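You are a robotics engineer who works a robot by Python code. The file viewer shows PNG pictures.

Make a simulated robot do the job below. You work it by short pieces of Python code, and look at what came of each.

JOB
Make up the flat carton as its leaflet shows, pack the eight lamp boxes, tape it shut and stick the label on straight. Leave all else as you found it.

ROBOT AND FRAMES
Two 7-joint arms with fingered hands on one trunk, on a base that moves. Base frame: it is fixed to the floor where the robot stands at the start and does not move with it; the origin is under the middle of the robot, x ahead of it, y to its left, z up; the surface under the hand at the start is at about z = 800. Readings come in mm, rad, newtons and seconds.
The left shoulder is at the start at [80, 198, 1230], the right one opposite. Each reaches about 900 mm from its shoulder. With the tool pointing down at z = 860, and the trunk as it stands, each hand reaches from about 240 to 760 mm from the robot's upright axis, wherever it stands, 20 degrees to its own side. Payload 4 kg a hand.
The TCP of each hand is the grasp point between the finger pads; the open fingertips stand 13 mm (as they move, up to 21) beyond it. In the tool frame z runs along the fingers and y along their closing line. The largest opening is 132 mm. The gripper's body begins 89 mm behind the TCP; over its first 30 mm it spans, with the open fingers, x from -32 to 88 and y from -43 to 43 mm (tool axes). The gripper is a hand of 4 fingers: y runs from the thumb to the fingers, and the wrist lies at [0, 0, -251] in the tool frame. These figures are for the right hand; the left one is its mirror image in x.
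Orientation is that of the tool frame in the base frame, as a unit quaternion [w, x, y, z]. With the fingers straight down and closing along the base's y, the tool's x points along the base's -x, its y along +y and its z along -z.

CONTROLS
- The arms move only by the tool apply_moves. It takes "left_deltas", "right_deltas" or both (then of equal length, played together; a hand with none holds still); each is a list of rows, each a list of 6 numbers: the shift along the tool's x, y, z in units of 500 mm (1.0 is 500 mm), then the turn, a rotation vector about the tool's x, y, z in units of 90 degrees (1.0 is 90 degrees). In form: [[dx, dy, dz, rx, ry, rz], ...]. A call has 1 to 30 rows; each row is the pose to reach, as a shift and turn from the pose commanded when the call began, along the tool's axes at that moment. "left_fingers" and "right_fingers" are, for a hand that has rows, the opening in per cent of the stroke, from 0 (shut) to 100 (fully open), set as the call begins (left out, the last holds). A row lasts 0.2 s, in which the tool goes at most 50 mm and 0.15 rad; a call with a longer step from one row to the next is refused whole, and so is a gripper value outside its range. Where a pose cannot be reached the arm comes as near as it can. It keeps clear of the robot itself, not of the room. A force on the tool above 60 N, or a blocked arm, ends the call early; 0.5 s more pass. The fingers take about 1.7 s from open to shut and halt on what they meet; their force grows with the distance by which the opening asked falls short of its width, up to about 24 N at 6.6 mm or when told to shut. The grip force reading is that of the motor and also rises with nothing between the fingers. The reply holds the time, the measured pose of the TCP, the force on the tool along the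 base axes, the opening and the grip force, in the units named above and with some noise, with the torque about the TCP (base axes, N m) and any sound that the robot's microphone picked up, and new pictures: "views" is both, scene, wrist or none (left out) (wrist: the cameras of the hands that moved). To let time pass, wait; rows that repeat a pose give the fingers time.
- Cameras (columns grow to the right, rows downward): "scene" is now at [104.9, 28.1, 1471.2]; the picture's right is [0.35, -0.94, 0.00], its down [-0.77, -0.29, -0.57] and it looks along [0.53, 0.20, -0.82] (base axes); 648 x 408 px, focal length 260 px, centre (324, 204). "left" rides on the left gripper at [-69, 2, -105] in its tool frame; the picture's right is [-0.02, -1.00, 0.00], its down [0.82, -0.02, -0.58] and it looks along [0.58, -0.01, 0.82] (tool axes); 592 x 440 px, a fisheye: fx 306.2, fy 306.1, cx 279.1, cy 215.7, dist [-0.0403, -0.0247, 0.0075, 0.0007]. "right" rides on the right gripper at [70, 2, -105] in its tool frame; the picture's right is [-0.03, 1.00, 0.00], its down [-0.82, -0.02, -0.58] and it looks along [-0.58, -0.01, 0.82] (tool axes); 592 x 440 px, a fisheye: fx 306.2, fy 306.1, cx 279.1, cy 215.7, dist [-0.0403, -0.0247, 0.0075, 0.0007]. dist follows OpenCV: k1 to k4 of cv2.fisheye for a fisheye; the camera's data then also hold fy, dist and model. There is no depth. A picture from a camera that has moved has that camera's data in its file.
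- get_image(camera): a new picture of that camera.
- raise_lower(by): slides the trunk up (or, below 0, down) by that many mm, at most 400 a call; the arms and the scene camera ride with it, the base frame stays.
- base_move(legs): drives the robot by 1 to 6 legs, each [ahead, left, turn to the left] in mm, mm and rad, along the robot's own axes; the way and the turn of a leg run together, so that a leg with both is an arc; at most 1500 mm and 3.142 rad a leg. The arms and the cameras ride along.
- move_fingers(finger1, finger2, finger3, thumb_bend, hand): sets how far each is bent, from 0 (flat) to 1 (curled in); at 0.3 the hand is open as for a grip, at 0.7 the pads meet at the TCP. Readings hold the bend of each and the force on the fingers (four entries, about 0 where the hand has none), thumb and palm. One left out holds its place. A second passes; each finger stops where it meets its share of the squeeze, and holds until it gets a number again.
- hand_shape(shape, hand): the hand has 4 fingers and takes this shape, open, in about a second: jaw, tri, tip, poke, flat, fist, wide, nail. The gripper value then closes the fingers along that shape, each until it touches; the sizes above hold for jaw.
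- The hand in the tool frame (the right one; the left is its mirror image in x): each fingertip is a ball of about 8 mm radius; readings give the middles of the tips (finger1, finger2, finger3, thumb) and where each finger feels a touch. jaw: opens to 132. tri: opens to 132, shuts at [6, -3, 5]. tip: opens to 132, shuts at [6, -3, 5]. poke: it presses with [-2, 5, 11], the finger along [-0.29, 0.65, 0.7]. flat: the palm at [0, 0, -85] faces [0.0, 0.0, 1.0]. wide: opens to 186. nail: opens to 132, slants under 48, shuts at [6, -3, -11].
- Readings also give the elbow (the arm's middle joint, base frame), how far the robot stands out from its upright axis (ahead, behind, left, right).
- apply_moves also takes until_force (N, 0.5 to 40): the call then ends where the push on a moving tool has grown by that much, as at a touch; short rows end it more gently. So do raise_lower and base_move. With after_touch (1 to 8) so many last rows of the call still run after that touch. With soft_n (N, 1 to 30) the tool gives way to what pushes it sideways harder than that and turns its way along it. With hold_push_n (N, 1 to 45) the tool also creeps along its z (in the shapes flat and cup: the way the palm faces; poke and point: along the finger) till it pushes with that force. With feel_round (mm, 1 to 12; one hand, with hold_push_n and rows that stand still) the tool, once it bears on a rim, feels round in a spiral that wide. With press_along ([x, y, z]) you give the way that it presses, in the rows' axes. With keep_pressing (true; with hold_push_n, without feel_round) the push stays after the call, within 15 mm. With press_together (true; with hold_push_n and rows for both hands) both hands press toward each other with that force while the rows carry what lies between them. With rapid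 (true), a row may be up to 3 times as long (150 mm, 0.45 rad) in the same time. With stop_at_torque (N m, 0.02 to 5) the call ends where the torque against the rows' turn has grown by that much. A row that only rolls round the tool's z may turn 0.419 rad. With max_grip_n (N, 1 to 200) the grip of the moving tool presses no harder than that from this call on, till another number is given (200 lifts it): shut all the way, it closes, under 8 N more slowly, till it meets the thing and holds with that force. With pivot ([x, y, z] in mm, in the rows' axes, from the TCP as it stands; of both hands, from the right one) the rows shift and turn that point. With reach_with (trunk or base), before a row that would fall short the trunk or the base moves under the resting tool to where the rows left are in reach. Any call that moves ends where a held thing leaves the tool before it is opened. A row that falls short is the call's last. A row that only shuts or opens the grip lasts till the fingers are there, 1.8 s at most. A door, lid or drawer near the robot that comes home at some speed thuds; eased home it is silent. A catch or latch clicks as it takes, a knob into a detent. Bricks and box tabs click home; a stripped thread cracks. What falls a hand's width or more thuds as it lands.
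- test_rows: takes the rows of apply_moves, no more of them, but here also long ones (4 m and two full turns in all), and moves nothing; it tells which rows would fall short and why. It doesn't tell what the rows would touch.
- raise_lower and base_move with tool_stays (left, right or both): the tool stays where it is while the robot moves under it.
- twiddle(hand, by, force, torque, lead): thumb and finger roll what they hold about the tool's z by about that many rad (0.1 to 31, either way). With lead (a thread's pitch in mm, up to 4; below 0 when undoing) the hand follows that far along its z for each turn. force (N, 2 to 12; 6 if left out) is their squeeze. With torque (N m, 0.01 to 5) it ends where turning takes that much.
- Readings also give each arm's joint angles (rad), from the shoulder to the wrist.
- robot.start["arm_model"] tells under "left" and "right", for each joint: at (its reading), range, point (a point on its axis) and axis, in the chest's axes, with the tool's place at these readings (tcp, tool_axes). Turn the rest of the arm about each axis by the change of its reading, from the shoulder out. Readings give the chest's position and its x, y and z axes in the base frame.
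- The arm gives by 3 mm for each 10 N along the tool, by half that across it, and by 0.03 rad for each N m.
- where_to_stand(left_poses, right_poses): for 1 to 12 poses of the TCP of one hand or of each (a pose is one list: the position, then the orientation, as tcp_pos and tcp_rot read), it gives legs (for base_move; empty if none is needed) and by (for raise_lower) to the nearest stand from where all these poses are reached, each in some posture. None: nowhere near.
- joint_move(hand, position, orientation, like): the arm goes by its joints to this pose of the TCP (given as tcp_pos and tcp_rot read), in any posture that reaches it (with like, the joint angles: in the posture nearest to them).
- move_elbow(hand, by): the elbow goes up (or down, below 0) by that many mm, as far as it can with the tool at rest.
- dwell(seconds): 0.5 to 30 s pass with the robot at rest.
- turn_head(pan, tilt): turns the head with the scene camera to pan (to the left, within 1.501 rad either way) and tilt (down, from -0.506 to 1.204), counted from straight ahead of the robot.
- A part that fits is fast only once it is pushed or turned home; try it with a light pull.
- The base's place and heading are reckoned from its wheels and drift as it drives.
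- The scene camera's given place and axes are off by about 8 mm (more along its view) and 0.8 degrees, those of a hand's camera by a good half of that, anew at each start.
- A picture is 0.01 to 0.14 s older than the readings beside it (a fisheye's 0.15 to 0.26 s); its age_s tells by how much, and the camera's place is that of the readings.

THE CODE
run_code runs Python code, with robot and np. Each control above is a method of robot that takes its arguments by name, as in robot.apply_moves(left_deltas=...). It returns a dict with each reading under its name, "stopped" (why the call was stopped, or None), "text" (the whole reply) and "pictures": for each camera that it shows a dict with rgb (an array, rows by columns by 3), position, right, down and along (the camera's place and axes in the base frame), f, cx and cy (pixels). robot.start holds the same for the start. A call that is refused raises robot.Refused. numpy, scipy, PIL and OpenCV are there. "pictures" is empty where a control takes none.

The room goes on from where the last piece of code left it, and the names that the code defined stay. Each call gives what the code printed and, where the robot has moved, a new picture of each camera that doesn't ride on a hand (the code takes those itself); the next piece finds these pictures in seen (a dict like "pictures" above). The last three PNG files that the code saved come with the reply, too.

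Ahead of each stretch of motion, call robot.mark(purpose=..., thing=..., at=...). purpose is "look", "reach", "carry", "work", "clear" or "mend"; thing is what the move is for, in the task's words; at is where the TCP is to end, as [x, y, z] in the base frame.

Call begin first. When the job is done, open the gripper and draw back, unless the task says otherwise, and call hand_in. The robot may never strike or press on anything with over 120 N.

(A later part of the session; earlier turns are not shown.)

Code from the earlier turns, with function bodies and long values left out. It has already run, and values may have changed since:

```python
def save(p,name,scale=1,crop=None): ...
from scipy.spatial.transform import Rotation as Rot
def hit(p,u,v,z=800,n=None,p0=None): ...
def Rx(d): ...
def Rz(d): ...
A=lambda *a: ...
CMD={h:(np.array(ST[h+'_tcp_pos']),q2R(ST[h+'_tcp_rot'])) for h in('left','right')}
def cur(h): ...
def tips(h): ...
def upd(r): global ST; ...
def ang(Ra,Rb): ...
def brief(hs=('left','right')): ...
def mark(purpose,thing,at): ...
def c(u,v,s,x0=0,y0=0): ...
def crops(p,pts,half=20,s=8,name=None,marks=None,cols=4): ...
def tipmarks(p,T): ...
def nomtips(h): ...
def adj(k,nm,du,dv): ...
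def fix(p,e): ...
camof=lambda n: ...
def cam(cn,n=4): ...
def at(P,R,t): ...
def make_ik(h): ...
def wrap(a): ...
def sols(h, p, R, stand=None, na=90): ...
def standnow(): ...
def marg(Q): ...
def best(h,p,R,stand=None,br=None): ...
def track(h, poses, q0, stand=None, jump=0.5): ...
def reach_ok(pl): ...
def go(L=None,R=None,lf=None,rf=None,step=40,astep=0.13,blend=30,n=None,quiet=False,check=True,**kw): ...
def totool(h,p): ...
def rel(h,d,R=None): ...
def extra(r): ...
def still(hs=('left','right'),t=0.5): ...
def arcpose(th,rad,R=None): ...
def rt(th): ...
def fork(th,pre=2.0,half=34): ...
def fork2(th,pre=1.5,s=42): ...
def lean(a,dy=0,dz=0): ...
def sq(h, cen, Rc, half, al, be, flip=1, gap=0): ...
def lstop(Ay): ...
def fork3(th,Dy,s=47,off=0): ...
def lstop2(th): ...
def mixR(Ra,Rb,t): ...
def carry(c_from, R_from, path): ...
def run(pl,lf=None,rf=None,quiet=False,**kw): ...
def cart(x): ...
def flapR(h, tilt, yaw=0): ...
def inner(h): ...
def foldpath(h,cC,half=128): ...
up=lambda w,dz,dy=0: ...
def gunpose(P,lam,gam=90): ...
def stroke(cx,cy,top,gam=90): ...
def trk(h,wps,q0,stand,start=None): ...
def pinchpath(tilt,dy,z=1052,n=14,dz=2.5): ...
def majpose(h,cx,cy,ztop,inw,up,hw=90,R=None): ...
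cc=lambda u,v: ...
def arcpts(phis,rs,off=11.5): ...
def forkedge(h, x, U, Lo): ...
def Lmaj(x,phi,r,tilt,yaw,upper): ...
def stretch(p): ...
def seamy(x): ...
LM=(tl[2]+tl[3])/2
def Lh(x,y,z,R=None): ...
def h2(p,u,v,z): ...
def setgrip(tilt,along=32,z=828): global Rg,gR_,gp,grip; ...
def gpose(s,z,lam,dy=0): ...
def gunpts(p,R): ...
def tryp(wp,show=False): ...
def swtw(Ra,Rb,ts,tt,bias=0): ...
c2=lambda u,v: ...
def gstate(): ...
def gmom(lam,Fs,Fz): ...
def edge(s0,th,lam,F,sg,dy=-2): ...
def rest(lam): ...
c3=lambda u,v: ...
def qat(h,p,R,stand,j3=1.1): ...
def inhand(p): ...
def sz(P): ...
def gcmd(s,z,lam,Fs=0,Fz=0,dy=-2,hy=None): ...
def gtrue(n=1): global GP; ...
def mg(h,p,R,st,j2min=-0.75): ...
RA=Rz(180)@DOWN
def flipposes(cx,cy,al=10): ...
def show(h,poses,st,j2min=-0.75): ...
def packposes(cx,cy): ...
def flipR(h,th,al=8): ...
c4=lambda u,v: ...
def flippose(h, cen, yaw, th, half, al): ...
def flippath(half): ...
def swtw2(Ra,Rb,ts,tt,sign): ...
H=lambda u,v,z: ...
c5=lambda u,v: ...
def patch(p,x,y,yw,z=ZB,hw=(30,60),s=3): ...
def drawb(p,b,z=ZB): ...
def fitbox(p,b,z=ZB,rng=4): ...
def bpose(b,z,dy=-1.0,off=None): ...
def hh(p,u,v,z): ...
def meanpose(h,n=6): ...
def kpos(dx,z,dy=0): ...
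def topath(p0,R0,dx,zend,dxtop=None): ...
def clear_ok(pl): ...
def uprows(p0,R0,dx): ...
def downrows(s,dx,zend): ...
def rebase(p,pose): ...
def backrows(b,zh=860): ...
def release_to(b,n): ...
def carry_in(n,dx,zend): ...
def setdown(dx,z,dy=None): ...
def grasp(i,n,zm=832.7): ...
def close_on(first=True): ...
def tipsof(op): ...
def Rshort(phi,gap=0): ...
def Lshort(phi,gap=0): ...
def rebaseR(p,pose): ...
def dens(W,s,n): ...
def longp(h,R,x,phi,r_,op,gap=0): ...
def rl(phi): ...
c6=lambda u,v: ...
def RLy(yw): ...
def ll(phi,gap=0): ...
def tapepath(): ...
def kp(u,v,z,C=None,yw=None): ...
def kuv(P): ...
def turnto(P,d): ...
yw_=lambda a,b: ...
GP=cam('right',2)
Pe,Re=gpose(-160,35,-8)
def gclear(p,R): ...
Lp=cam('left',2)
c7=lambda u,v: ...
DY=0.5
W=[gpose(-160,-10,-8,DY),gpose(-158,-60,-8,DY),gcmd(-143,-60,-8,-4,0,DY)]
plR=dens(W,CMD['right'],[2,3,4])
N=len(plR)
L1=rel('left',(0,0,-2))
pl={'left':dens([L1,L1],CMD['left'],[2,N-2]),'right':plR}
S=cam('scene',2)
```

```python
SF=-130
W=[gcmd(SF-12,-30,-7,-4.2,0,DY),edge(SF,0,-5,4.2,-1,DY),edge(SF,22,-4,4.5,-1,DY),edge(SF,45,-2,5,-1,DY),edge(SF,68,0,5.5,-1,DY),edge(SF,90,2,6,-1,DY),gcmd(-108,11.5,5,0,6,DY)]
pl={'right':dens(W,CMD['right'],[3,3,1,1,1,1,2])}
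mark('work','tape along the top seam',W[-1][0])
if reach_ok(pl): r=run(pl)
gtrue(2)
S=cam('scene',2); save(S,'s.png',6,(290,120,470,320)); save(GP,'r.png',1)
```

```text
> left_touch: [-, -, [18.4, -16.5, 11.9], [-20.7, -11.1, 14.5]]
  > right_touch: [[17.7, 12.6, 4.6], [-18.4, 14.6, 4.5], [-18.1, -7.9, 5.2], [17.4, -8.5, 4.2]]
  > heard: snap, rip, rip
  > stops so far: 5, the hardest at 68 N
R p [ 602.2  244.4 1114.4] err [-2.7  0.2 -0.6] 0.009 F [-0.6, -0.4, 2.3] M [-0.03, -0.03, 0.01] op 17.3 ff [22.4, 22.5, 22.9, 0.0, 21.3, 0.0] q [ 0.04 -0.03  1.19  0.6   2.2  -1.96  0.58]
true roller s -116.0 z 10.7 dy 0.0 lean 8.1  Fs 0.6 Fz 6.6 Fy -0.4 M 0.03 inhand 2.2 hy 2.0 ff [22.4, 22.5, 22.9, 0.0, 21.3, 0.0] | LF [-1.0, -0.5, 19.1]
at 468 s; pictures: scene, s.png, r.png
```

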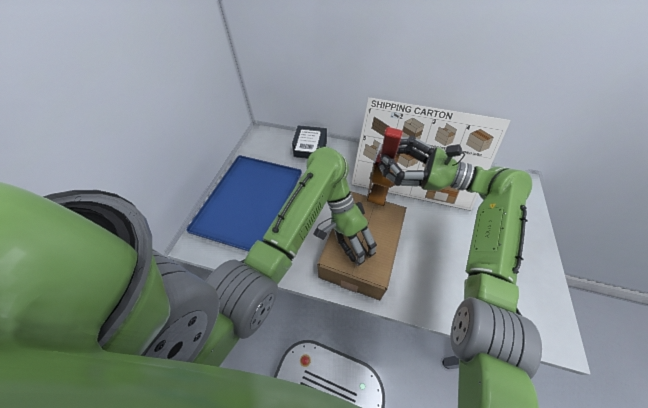

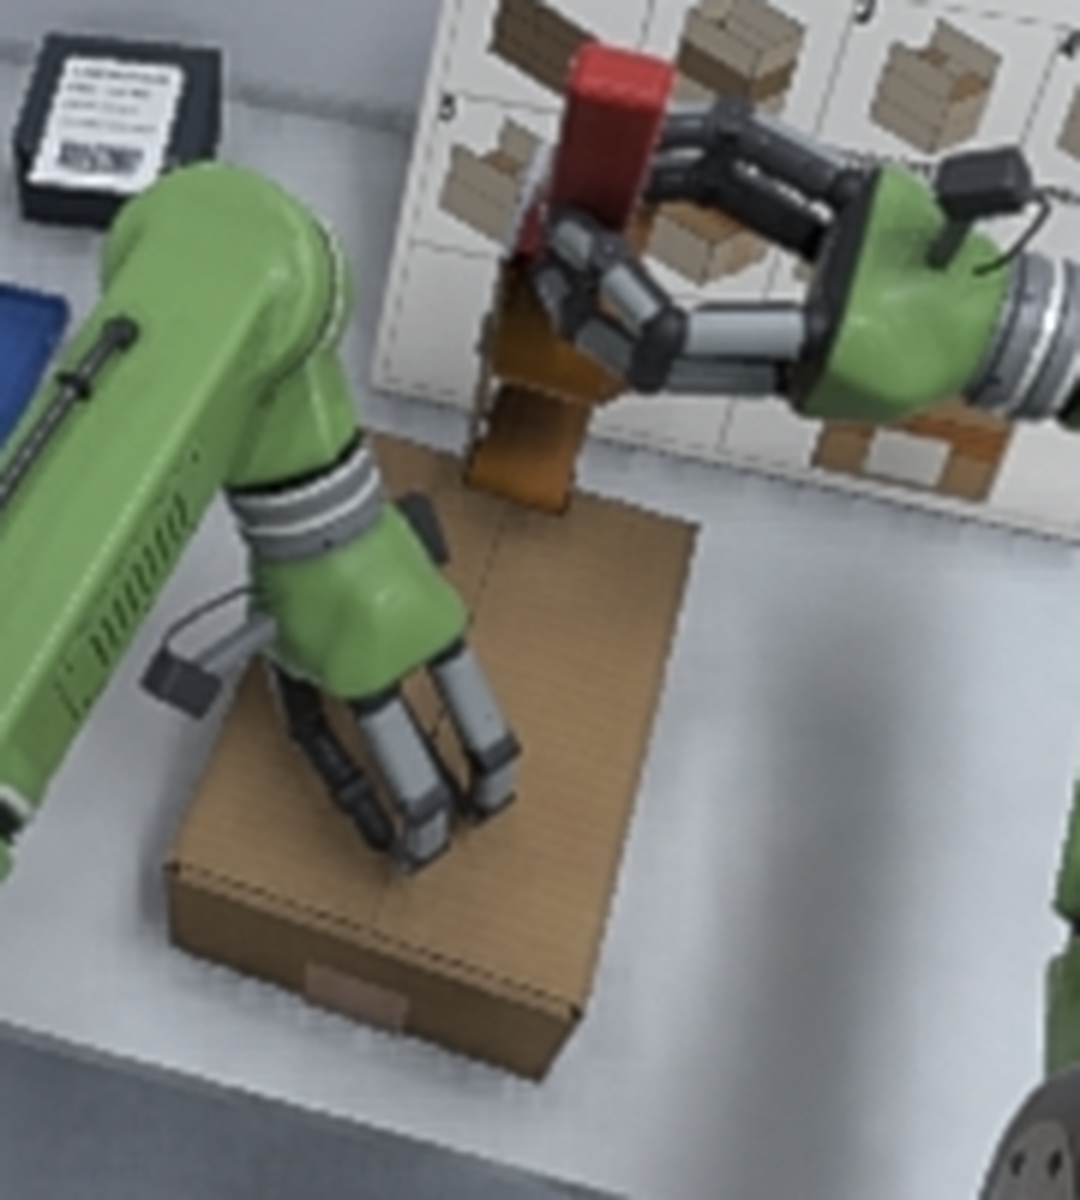

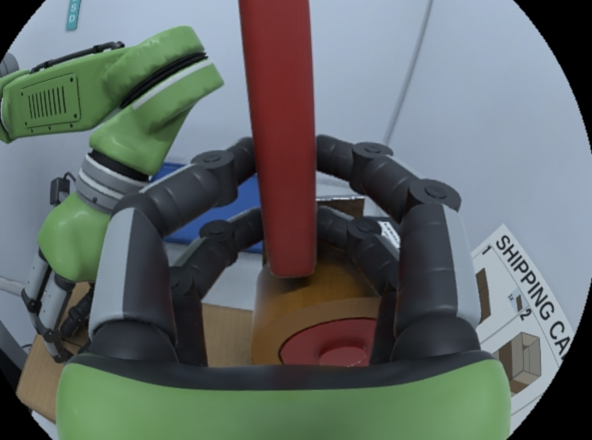

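```python
HY=2.0
def q2r(h,p,R,st):
    Q=sols(h,p,R,st); Q=Q[(Q[:,5]<0)&(marg(Q)>0.1)] if len(Q) else Q
    if len(Q)==0: return None
    return (round(float(Q[:,0].mean()),2),round(float(Q[:,1].min()),2),round(float(Q[:,1].max()),2),round(float(marg(Q).max()),2))
for st in [(50,209,0,1307),(-80,209,0,1307),(-180,209,0,1307),(-200,209,0,1307)]:
    print(st)
    for w in [(-62,12,3),(-15,12,14),(30,12,25),(112,12,46),(143,5,46),(141,-62,45),(141,-62,24)]:
        p,R=gpose(*w); print('   R',w,round(p[0]-st[0]),round(np.linalg.norm(p-251*R[:,2]-A(st[0]+78.5,st[1]-197.5,st[3]))),q2r('right',p,R,st))
    for x,y,yw in [(435,238,-33),(450,316,-10),(465,316,-10),(465,316,25)]:
        p,R=Lh(x,y,910,Rz(yw)@Rx(-34)@RA); print('   L',x,yw,round(np.linalg.norm(p-251*R[:,2]-A(st[0]+78.5,st[1]+197.5,st[3]))),q2r('left',p,R,st))
```

```text
(50, 209, 0, 1307)
   R (-62, 12, 3) 516 475 (0.04, -0.25, 0.53, 0.64)
   R (-15, 12, 14) 431 400 (0.05, -0.66, 0.11, 0.63)
   R (30, 12, 25) 349 339 (0.07, -0.85, -0.26, 0.56)
   R (112, 12, 46) 207 278 (0.14, -0.85, -0.69, 0.15)
   R (143, 5, 46) 176 272 (0.18, -0.87, -0.87, 0.13)
   R (141, -62, 45) 180 334 (0.17, -0.83, -0.83, 0.17)
   R (141, -62, 24) 241 322 (0.11, -0.84, -0.56, 0.27)
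   L 435 -33 424 (-0.15, -0.52, -0.48, 0.17)
   L 450 -10 391 (0.12, -0.68, -0.54, 0.24)
   L 465 -10 404 (0.11, -0.6, -0.46, 0.26)
   L 465 25 334 (0.11, -0.88, -0.11, 0.52)
(-80, 209, 0, 1307)
   R (-62, 12, 3) 646 597 (0.03, 0.56, 0.77, 0.66)
   R (-15, 12, 14) 561 518 (0.04, 0.01, 0.38, 0.65)
   R (30, 12, 25) 479 449 (0.05, -0.45, 0.09, 0.64)
   R (112, 12, 46) 337 356 (0.07, -0.86, -0.33, 0.54)
   R (143, 5, 46) 306 340 (0.08, -0.89, -0.4, 0.46)
   R (141, -62, 45) 310 393 (0.08, -0.9, -0.45, 0.55)
   R (141, -62, 24) 371 403 (0.06, -0.86, 0.04, 0.63)
   L 435 -33 544 (-0.11, 0.21, 0.28, 0.35)
   L 450 -10 510 (0.09, -0.01, 0.18, 0.46)
   L 465 -10 524 (0.08, 0.08, 0.28, 0.5)
   L 465 25 449 (0.08, -0.38, 0.18, 0.73)
(-180, 209, 0, 1307)
   R (-62, 12, 3) 746 692 None
   R (-15, 12, 14) 661 612 (0.03, 0.68, 0.82, 0.64)
   R (30, 12, 25) 579 539 (0.04, 0.13, 0.42, 0.66)
   R (112, 12, 46) 437 433 (0.05, -0.64, 0.03, 0.64)
   R (143, 5, 46) 406 413 (0.05, -0.77, 0.0, 0.64)
   R (141, -62, 45) 410 459 (0.05, -0.7, -0.09, 0.65)
   R (141, -62, 24) 471 480 (0.05, -0.44, 0.32, 0.65)
   L 435 -33 638 (-0.09, 1.01, 1.04, 0.47)
   L 450 -10 604 (0.07, 0.64, 0.74, 0.57)
   L 465 -10 618 (0.07, 0.77, 0.91, 0.61)
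   L 465 25 542 (0.06, 0.2, 0.76, 0.86)
(-200, 209, 0, 1307)
   R (-62, 12, 3) 766 711 None
   R (-15, 12, 14) 681 631 (0.03, 0.88, 0.94, 0.49)
   R (30, 12, 25) 599 558 (0.03, 0.25, 0.52, 0.66)
   R (112, 12, 46) 457 450 (0.05, -0.55, -0.02, 0.65)
   R (143, 5, 46) 426 429 (0.05, -0.7, -0.11, 0.64)
   R (141, -62, 45) 430 473 (0.05, -0.59, 0.01, 0.65)
   R (141, -62, 24) 491 496 (0.04, -0.32, 0.13, 0.66)
   L 435 -33 657 None
   L 450 -10 623 (0.07, 0.81, 0.9, 0.52)
   L 465 -10 637 (0.07, 1.0, 1.02, 0.45)
   L 465 25 561 (0.06, 0.32, 0.55, 0.88)
at 468 s; pictures: none, as the robot has not moved
```

```python
W=[gcmd(-62,11.5,3,0,6.5,DY)]
mark('work','tape along the top seam',W[-1][0])
r=go(R=W,step=12)
gtrue(2)
S=cam('scene',3); save(S,'s.png',6,(290,120,470,320)); save(GP,'r.png',1)
```

```text
> left_touch: [-, -, [18.3, -16.1, 11.3], [-21.3, -10.6, 13.9]]
  > right_touch: [[17.8, 13.3, 3.8], [-18.9, 13.8, 4.7], [-18.3, -7.7, 4.7], [17.7, -9.3, 4.5]]
  > heard: rip
  > stops so far: 5, the hardest at 68 N
R p [ 562.8  243.6 1115. ] err [-3.2 -0.7 -0.2] 0.011 F [1.0, 0.3, 2.0] M [-0.04, -0.07, -0.01] op 17.3 ff [21.9, 23.4, 22.2, 0.0, 21.9, 0.0] q [ 0.04 -0.22  1.3   0.71  2.21 -1.96  0.67]
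true roller s -64.6 z 10.2 dy -0.6 lean 4.6  Fs -1.0 Fz 6.3 Fy 0.3 M 0.07 inhand 2.3 hy 1.7 ff [21.9, 23.4, 22.2, 0.0, 21.9, 0.0] | LF [0.3, -0.8, 17.0]
at 469 s; pictures: scene, s.png, r.png
```

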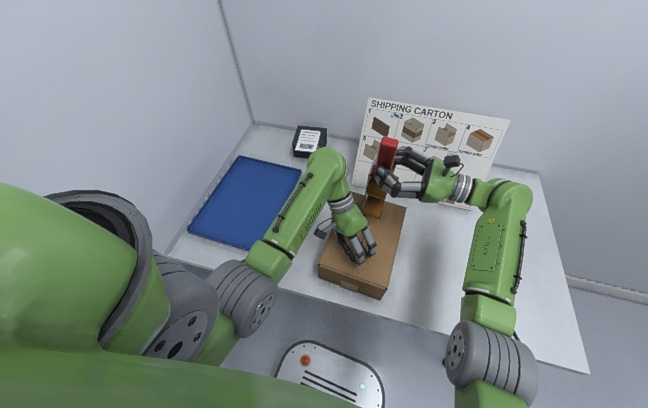

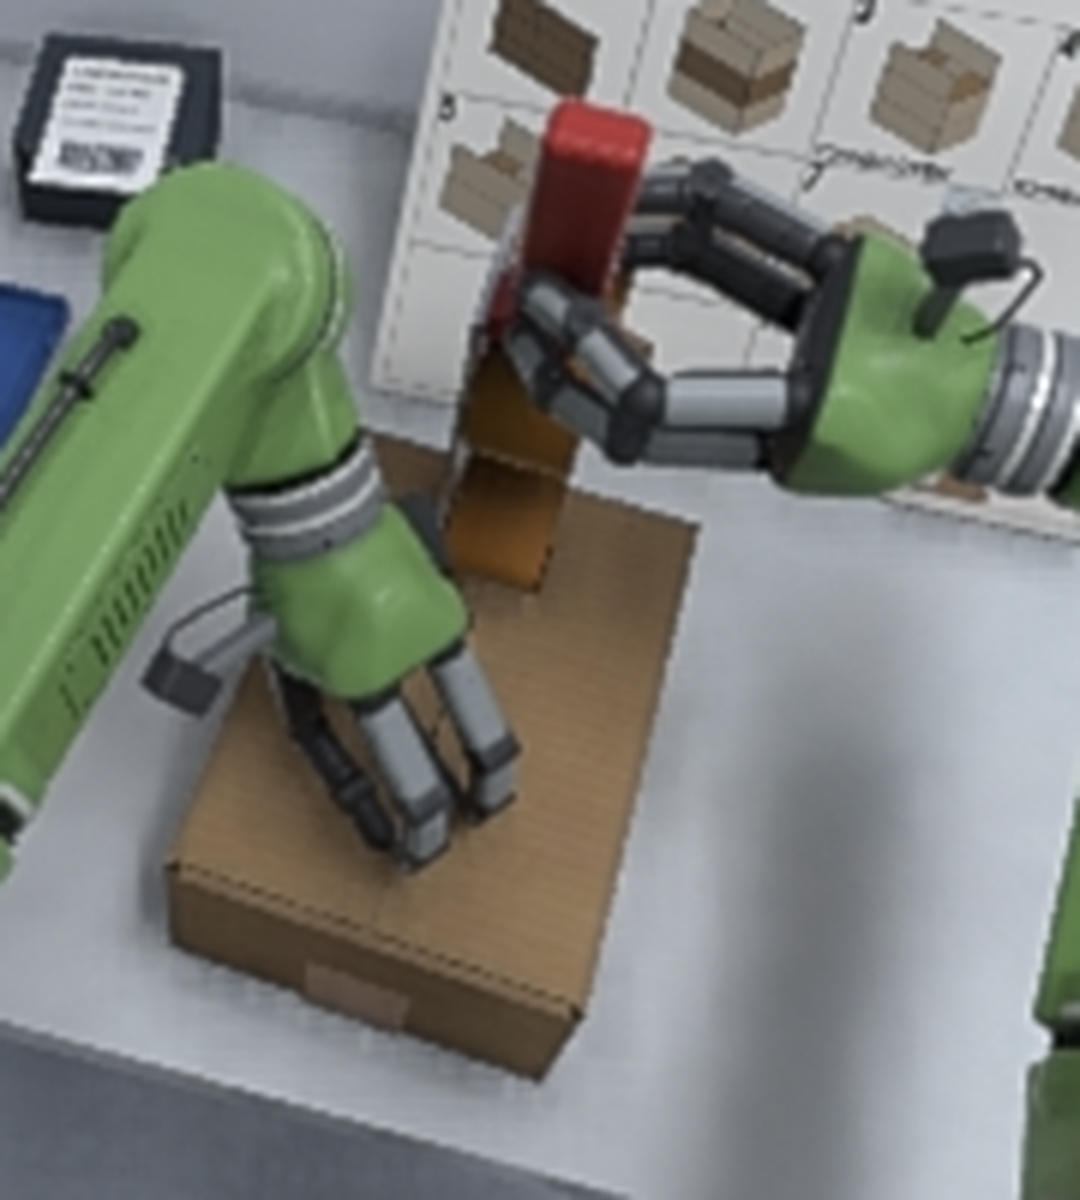

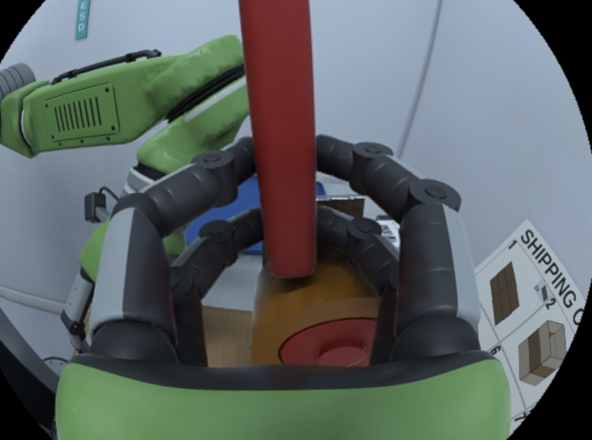

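```python
keep=dict(CMD)
mark('work','tape along the top seam',CMD['right'][0])
r=upd(robot.base_move(legs=[[-130,0,0]],tool_stays='both')); extra(r); brief(); gtrue(2); print(standnow())
S=cam('scene',3); save(S,'s.png',6,(290,80,470,280))
```

```text
> left_touch: [-, -, [17.0, -14.6, 12.3], [-21.3, -10.9, 14.4]]
  > right_touch: [[17.7, 12.3, 4.1], [-18.8, 13.4, 3.5], [-18.3, -8.0, 5.7], [18.3, -8.6, 3.9]]
  > stops so far: 5, the hardest at 68 N
L p [434.3 237.8 922.3] err [1.4 2.3 8.1] 0.009 F [-2.0, -2.8, 15.6] M [0.01, -0.02, 0.01] op 5.4 ff [0.0, 0.0, 9.3, 0.0, 6.3, 0.1] q [-0.1   0.19  1.16  0.32  1.52 -2.47 -0.96]
R p [ 565.6  245.  1115.9] err [-0.4  0.7  0.7] 0.013 F [-0.1, -0.4, 4.0] M [-0.06, 0.0, 0.0] op 17.3 ff [23.1, 22.2, 22.7, 0.0, 21.3, 0.1] q [ 0.03  0.53  0.76  0.31  2.2  -1.95  0.49]
true roller s -64.8 z 11.0 dy 0.6 lean 3.9  Fs 0.1 Fz 8.3 Fy -0.4 M 0.00 inhand 1.5 hy 1.5 ff [23.1, 22.2, 22.7, 0.0, 21.3, 0.1] | LF [-2.0, -2.8, 15.6]
(-77.0, 208.5, 0.0013999990853344089, 1301.1)
at 473 s; pictures: scene, s.png
```

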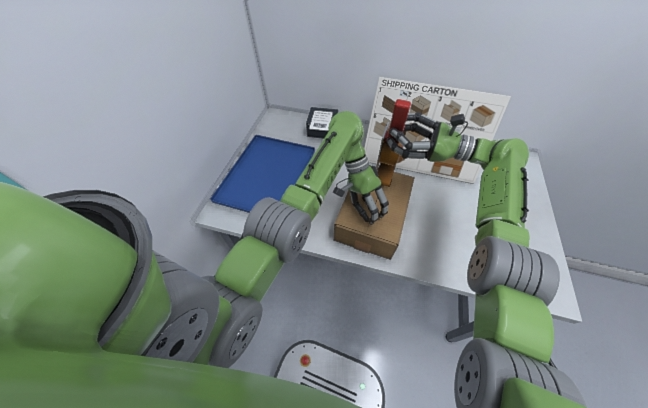

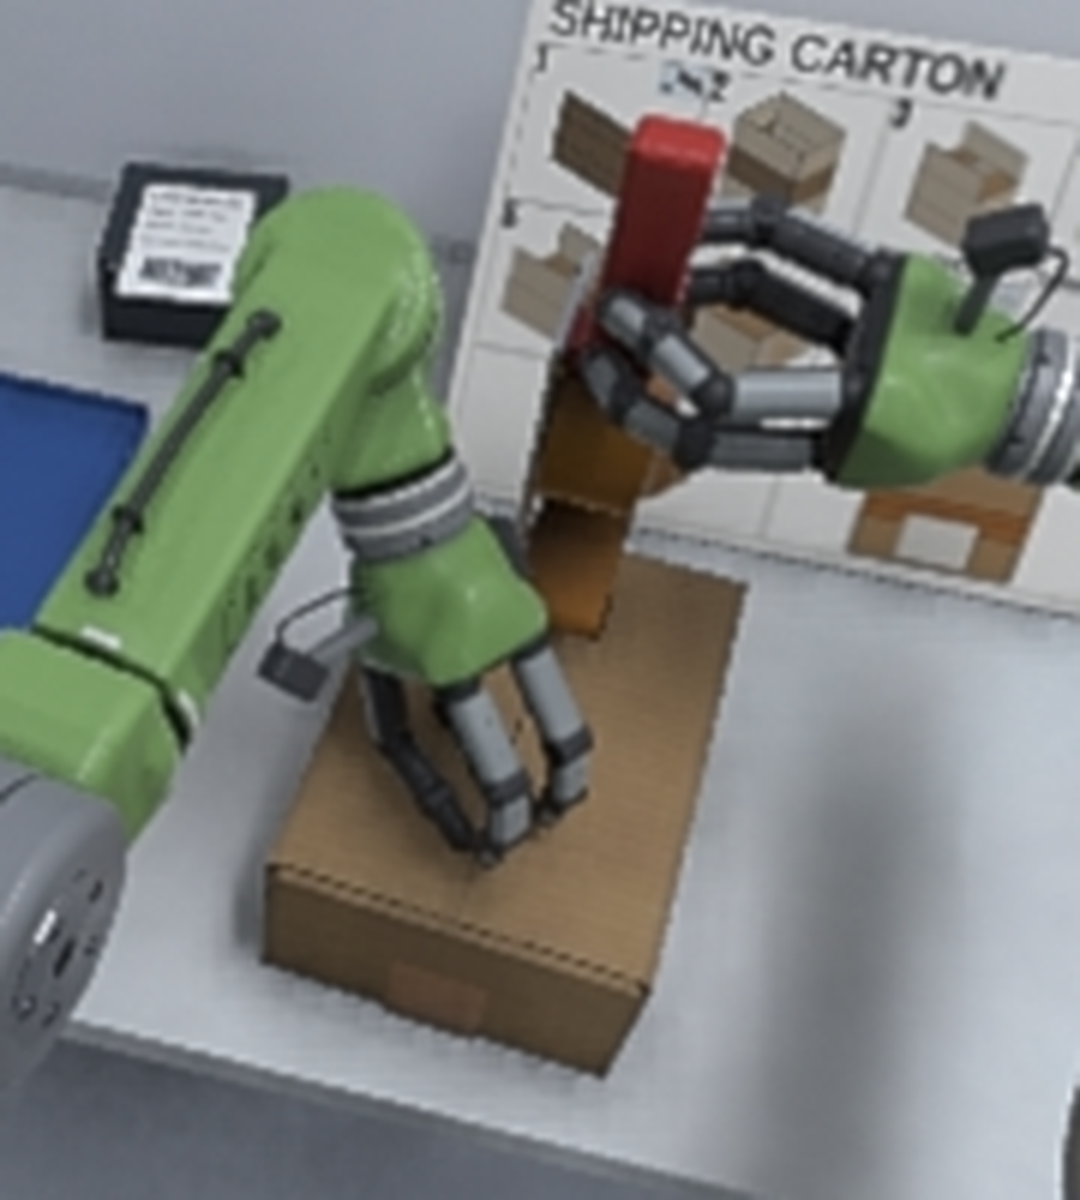

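```python
Lm=CMD['left'][0]+CMD['left'][1]@LM; print(Lm)
RL_=lambda yw: Rz(yw)@Rx(-34)@RA
W=[Lh(Lm[0],Lm[1]+4,Lm[2]+4,RL_(-32)),Lh(447,282,Lm[2]+4.5,RL_(-6)),Lh(462,318,Lm[2]+4.5,RL_(20)),Lh(462,318.5,Lm[2]+0.5,RL_(20))]
pl={'left':dens(W,CMD['left'],[1,4,4,1])}
mark('work','carton',W[-1][0])
if reach_ok(pl): r=run(pl)
gtrue(2); print(tips('left').round(1))
S=cam('scene',3); save(S,'s.png',6,(290,80,470,280)); Lp=cam('left',2); save(Lp,'l.png',2)
```

```text
[435.62189605 241.02227968 904.        ]
  > left_touch: [-, -, [18.6, -15.2, 11.7], [-19.3, -10.8, 14.0]]
  > right_touch: [[17.9, 13.0, 4.2], [-19.2, 13.9, 3.9], [-18.2, -7.5, 4.9], [19.5, -8.7, 3.8]]
  > heard: rip
  > stops so far: 5, the hardest at 68 N
L p [467.  317.4 922.5] err [2.2 4.4 7.8] 0.009 F [-1.0, 0.6, 2.2] M [0.01, 0.01, 0.0] op 5.0 ff [0.0, 0.1, 0.9, 0.0, 1.6, 0.0] q [ 0.1  -0.34  1.44  0.7   1.23 -1.98 -0.6 ]
true roller s -62.3 z 11.2 dy 2.7 lean 3.2  Fs -0.3 Fz 4.5 Fy -0.6 M -0.08 inhand 1.1 hy 1.7 ff [23.4, 21.4, 22.9, 0.0, 21.5, 0.0] | LF [-1.0, 0.6, 2.2]
[[453.8 301.1 923.9]
 [488.  312.9 924.3]
 [481.1 328.7 912.9]
 [448.  316.  912.6]]
at 475 s; pictures: scene, s.png, l.png
```

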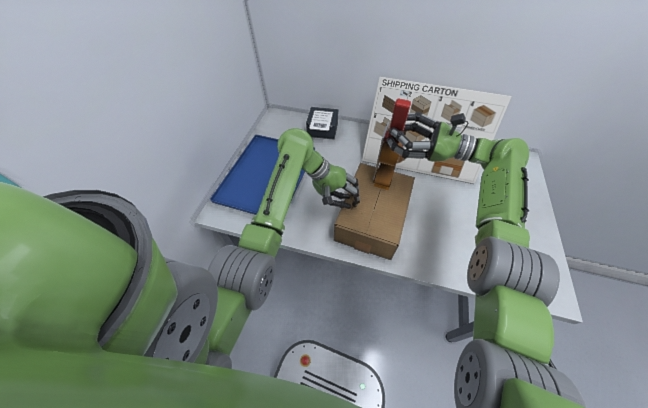

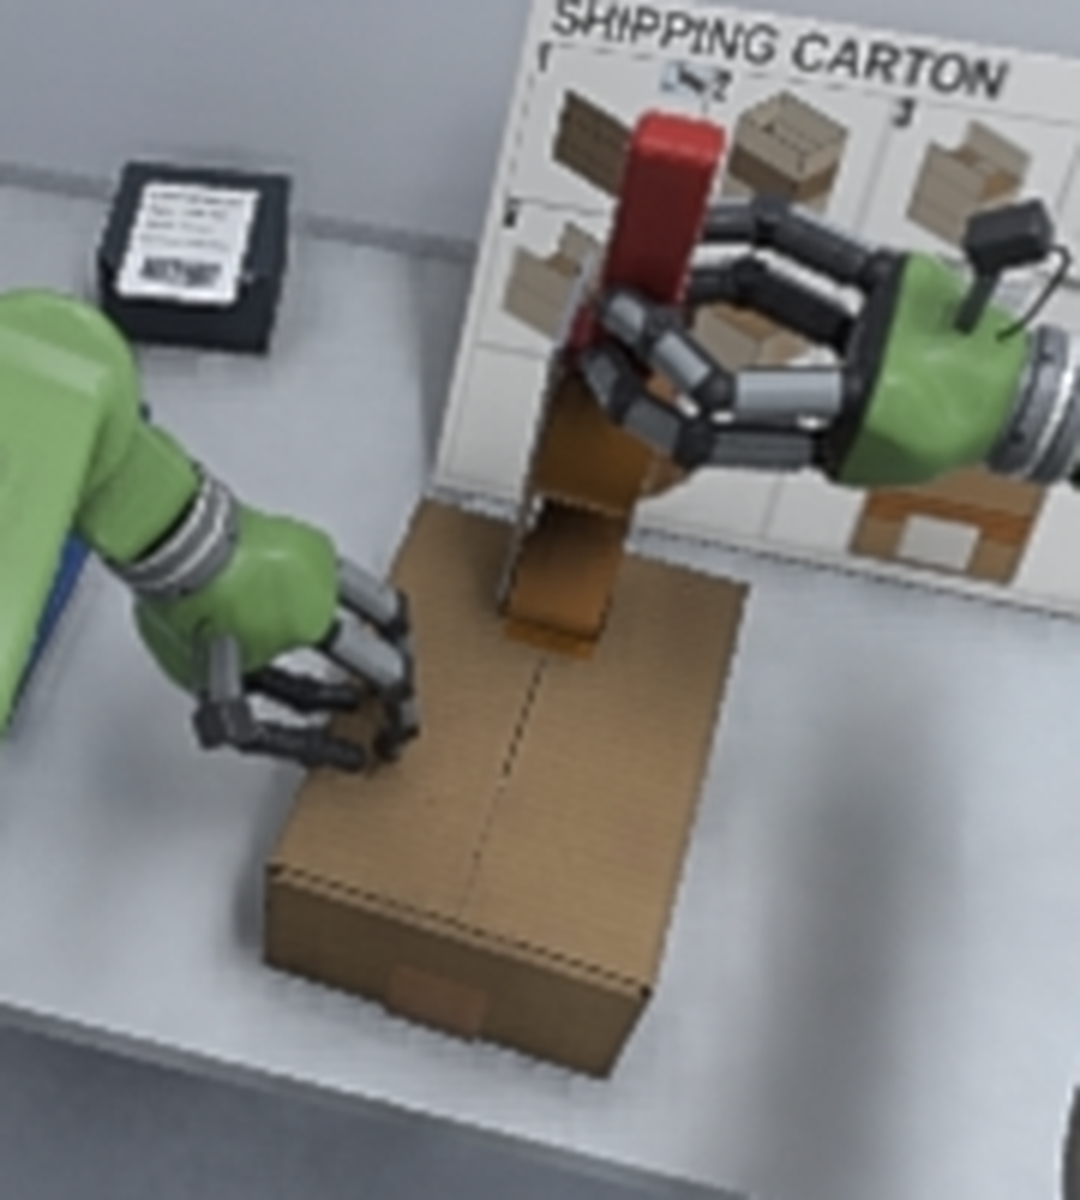

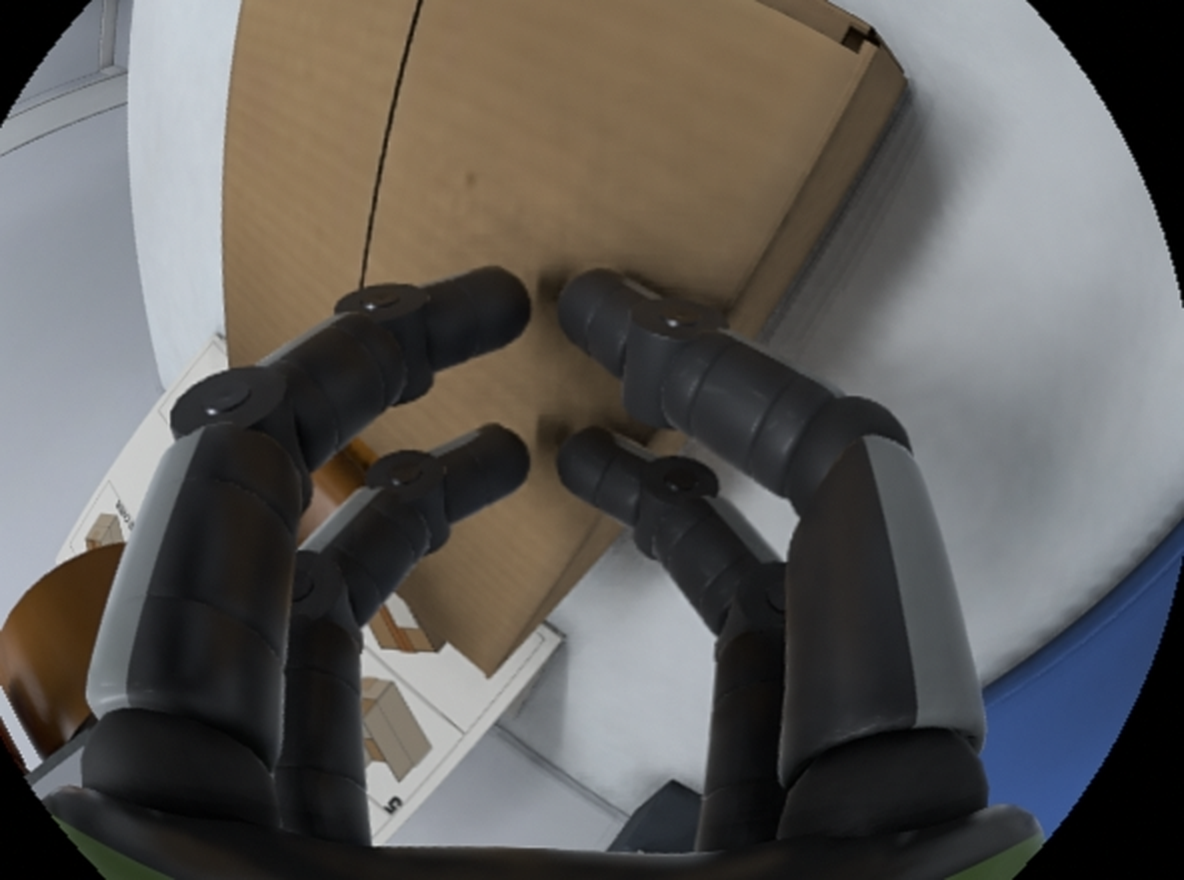

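```python
def syncavg(hs=('left','right'),n=6):
    acc={h:[] for h in hs}
    for i in range(n):
        upd(robot.get_image(camera='scene'))
        for h in hs: acc[h].append(cur(h))
    for h in hs:
        P=np.mean([a[0] for a in acc[h]],0); R=Rot.from_matrix([a[1] for a in acc[h]]).mean().as_matrix()
        print(h,'sync shift',(P-CMD[h][0]).round(1),round(ang(R,CMD[h][1]),3),'sd',np.std([a[0] for a in acc[h]],0).round(1))
        CMD[h]=(P,R)
syncavg()
L1=rel('left',(0,-1,-5.5))
W=[gcmd(-58,11,4,0,6.5,DY),gcmd(-15,11,12,0,6.5,DY),gcmd(28,11,24,0,6.5,DY)]
pl={'right':dens(W,CMD['right'],[2,4,4]),'left':dens([L1,L1],CMD['left'],[2,8])}
mark('work','tape along the top seam',W[-1][0])
if reach_ok(pl): r=run(pl)
gtrue(2)
S=cam('scene',3); save(S,'s.png',6,(290,80,470,280)); Lp=cam('left',2); save(Lp,'l.png',2)
```

```text
left sync shift [2.2 4.4 7.8] 0.009 sd [0. 0. 0.]
right sync shift [-0.3  2.8  1. ] 0.008 sd [0. 0. 0.]
  > left_touch: [-, -, [17.8, -15.4, 10.6], [-17.9, -11.2, 14.6]]
  > right_touch: [[18.3, 12.9, 3.7], [-18.4, 15.5, 3.6], [-18.2, -6.8, 4.6], [18.6, -9.2, 5.4]]
  > heard: rip, rip
  > stops so far: 5, the hardest at 68 N
R p [ 403.9  245.2 1101.4] err [-0.5  0.3  2.4] 0.016 F [0.3, -0.3, 2.6] M [-0.01, -0.3, -0.01] op 17.6 ff [21.1, 24.9, 20.9, 0.0, 23.7, 0.0] q [ 0.05 -0.35  1.26  0.9   2.22 -1.97  0.39]
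L p [469.2 314.5 922.9] err [ 2.2 -1.9  5.9] 0.009 F [-3.1, 0.1, 12.9] M [0.05, 0.13, -0.01] op 5.5 ff [0.0, 0.0, 4.2, 0.1, 8.4, 0.0] q [ 0.1  -0.32  1.42  0.69  1.23 -1.96 -0.6 ]
true roller s 29.7 z 11.6 dy 0.4 lean 23.6  Fs -0.3 Fz 6.9 Fy -0.3 M 0.30 inhand 3.5 hy 1.2 ff [21.1, 24.9, 20.9, 0.0, 23.7, 0.0] | LF [-3.1, 0.1, 12.9]
at 478 s; pictures: scene, s.png, l.png
```

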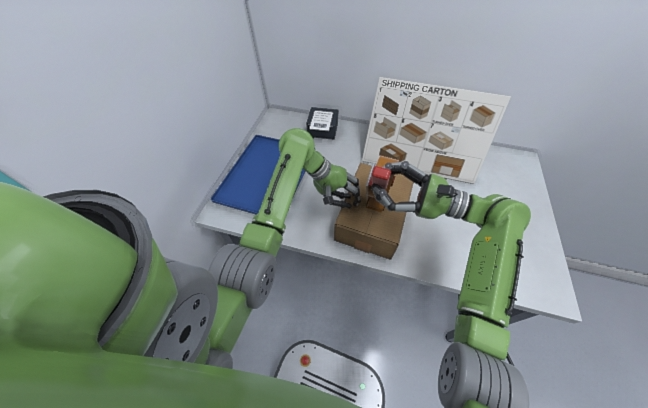

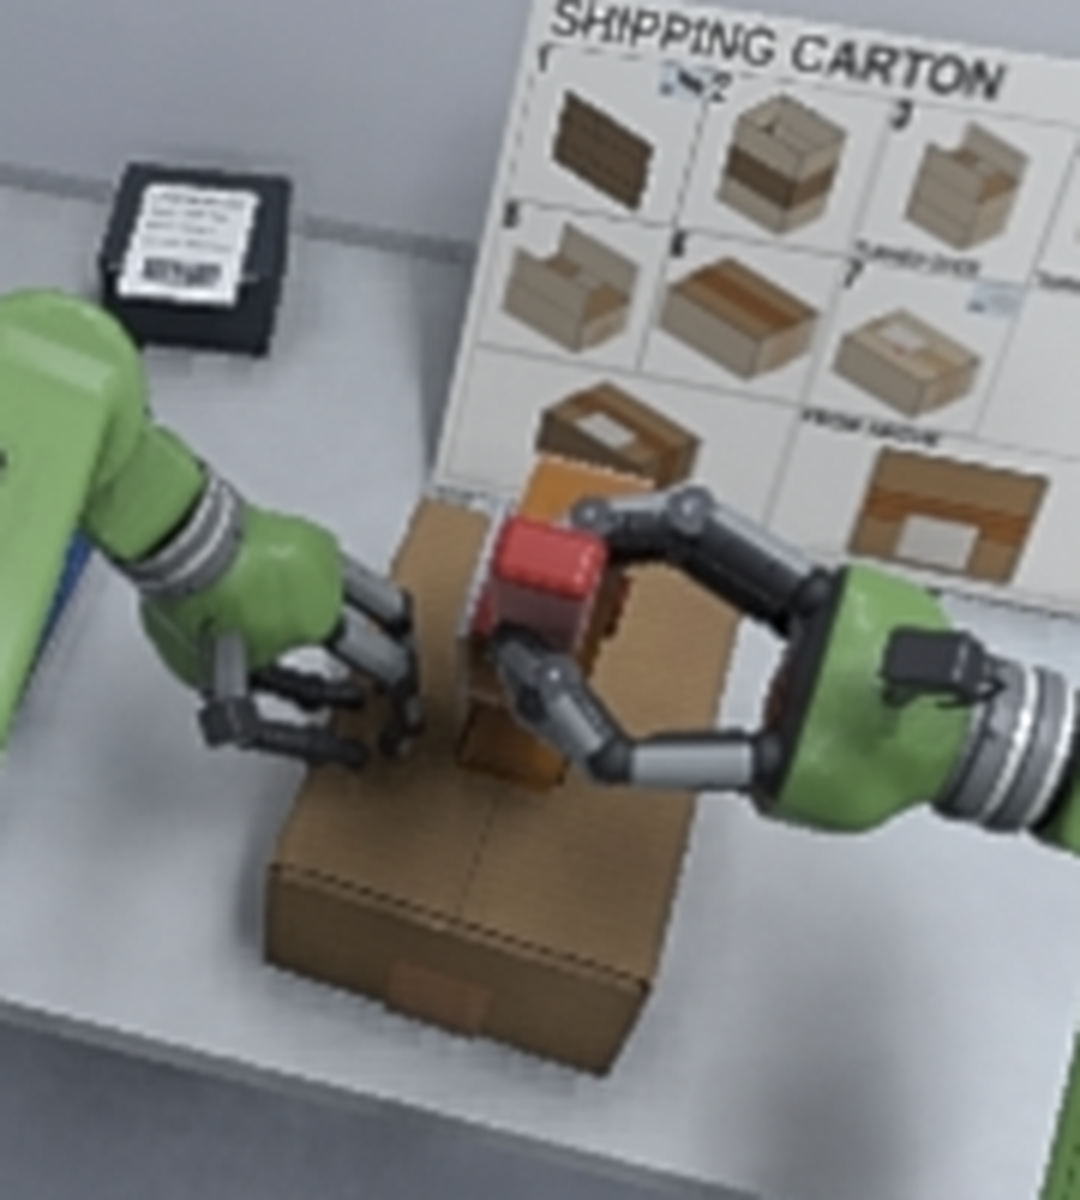

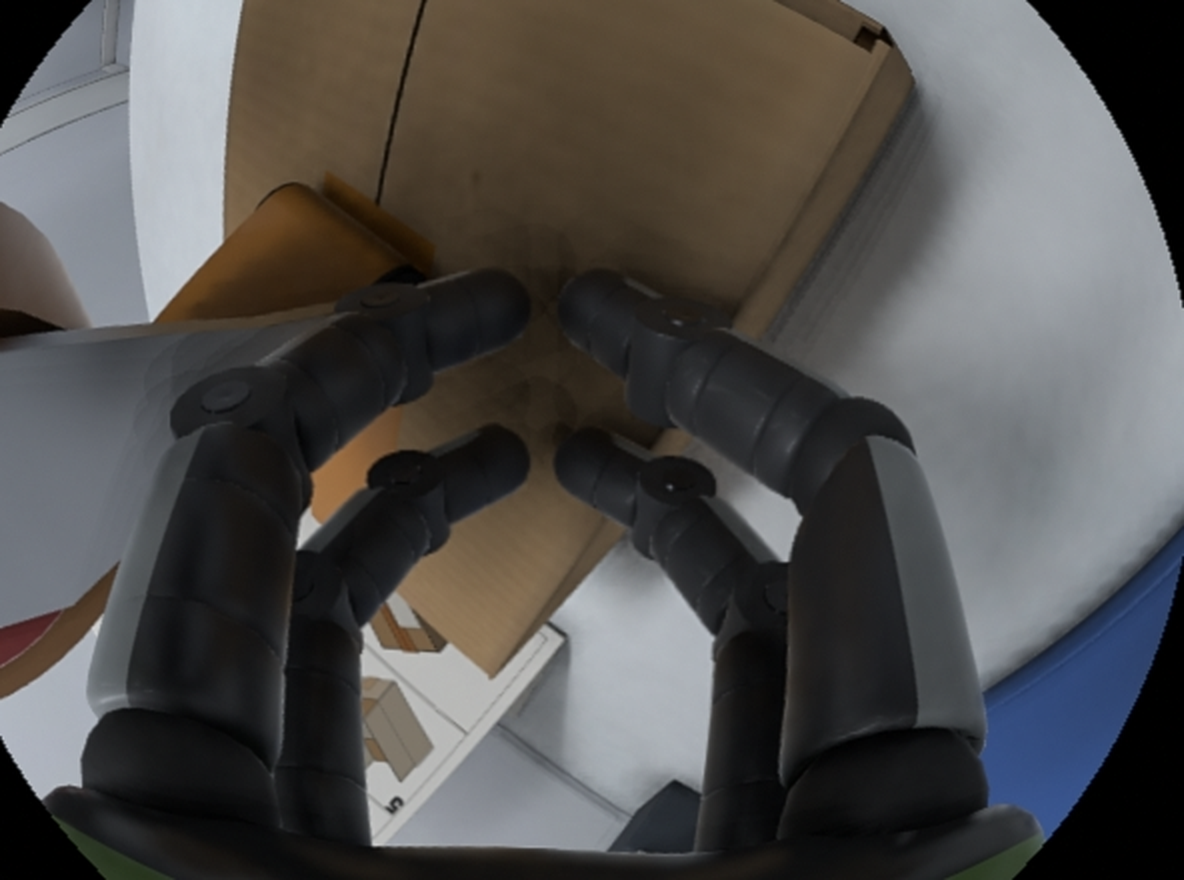

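```python
mark('work','tape along the top seam',CMD['right'][0])
r=upd(robot.base_move(legs=[[-122,0,0]],tool_stays='both')); extra(r); brief(); gtrue(2); print(standnow())
S=cam('scene',3); save(S,'s.png',6,(290,60,470,260)); Lp=cam('left',2); save(Lp,'l.png',2)
```

```text
> left_touch: [-, -, [17.3, -16.1, 10.8], [-19.6, -11.3, 13.9]]
  > right_touch: [[18.2, 12.0, 3.8], [-18.2, 14.5, 4.9], [-18.2, -7.4, 4.1], [19.4, -8.4, 4.2]]
  > stops so far: 5, the hardest at 68 N
L p [468.9 314.7 923.4] err [ 1.9 -1.7  6.4] 0.011 F [2.0, 0.6, 9.1] M [0.03, 0.02, -0.01] op 5.7 ff [0.1, 0.0, 3.0, 0.0, 6.5, 0.0] q [ 0.08  0.37  0.93  0.36  1.14 -1.8  -0.73]
R p [ 403.5  243.9 1102.4] err [-0.9 -1.   3.4] 0.014 F [-0.2, 0.5, 5.4] M [-0.01, -0.31, 0.03] op 17.5 ff [21.5, 24.6, 20.1, 0.1, 23.9, 0.1] q [ 0.04  0.28  0.89  0.5   2.2  -1.96  0.26]
true roller s 30.0 z 12.6 dy -0.9 lean 23.6  Fs 0.2 Fz 9.7 Fy 0.5 M 0.31 inhand 3.7 hy 1.2 ff [21.5, 24.6, 20.1, 0.1, 23.9, 0.1] | LF [2.0, 0.6, 9.1]
(-200.3, 209.3, 0.0005999999280000155, 1301.2)
at 481 s; pictures: scene, s.png, l.png
```

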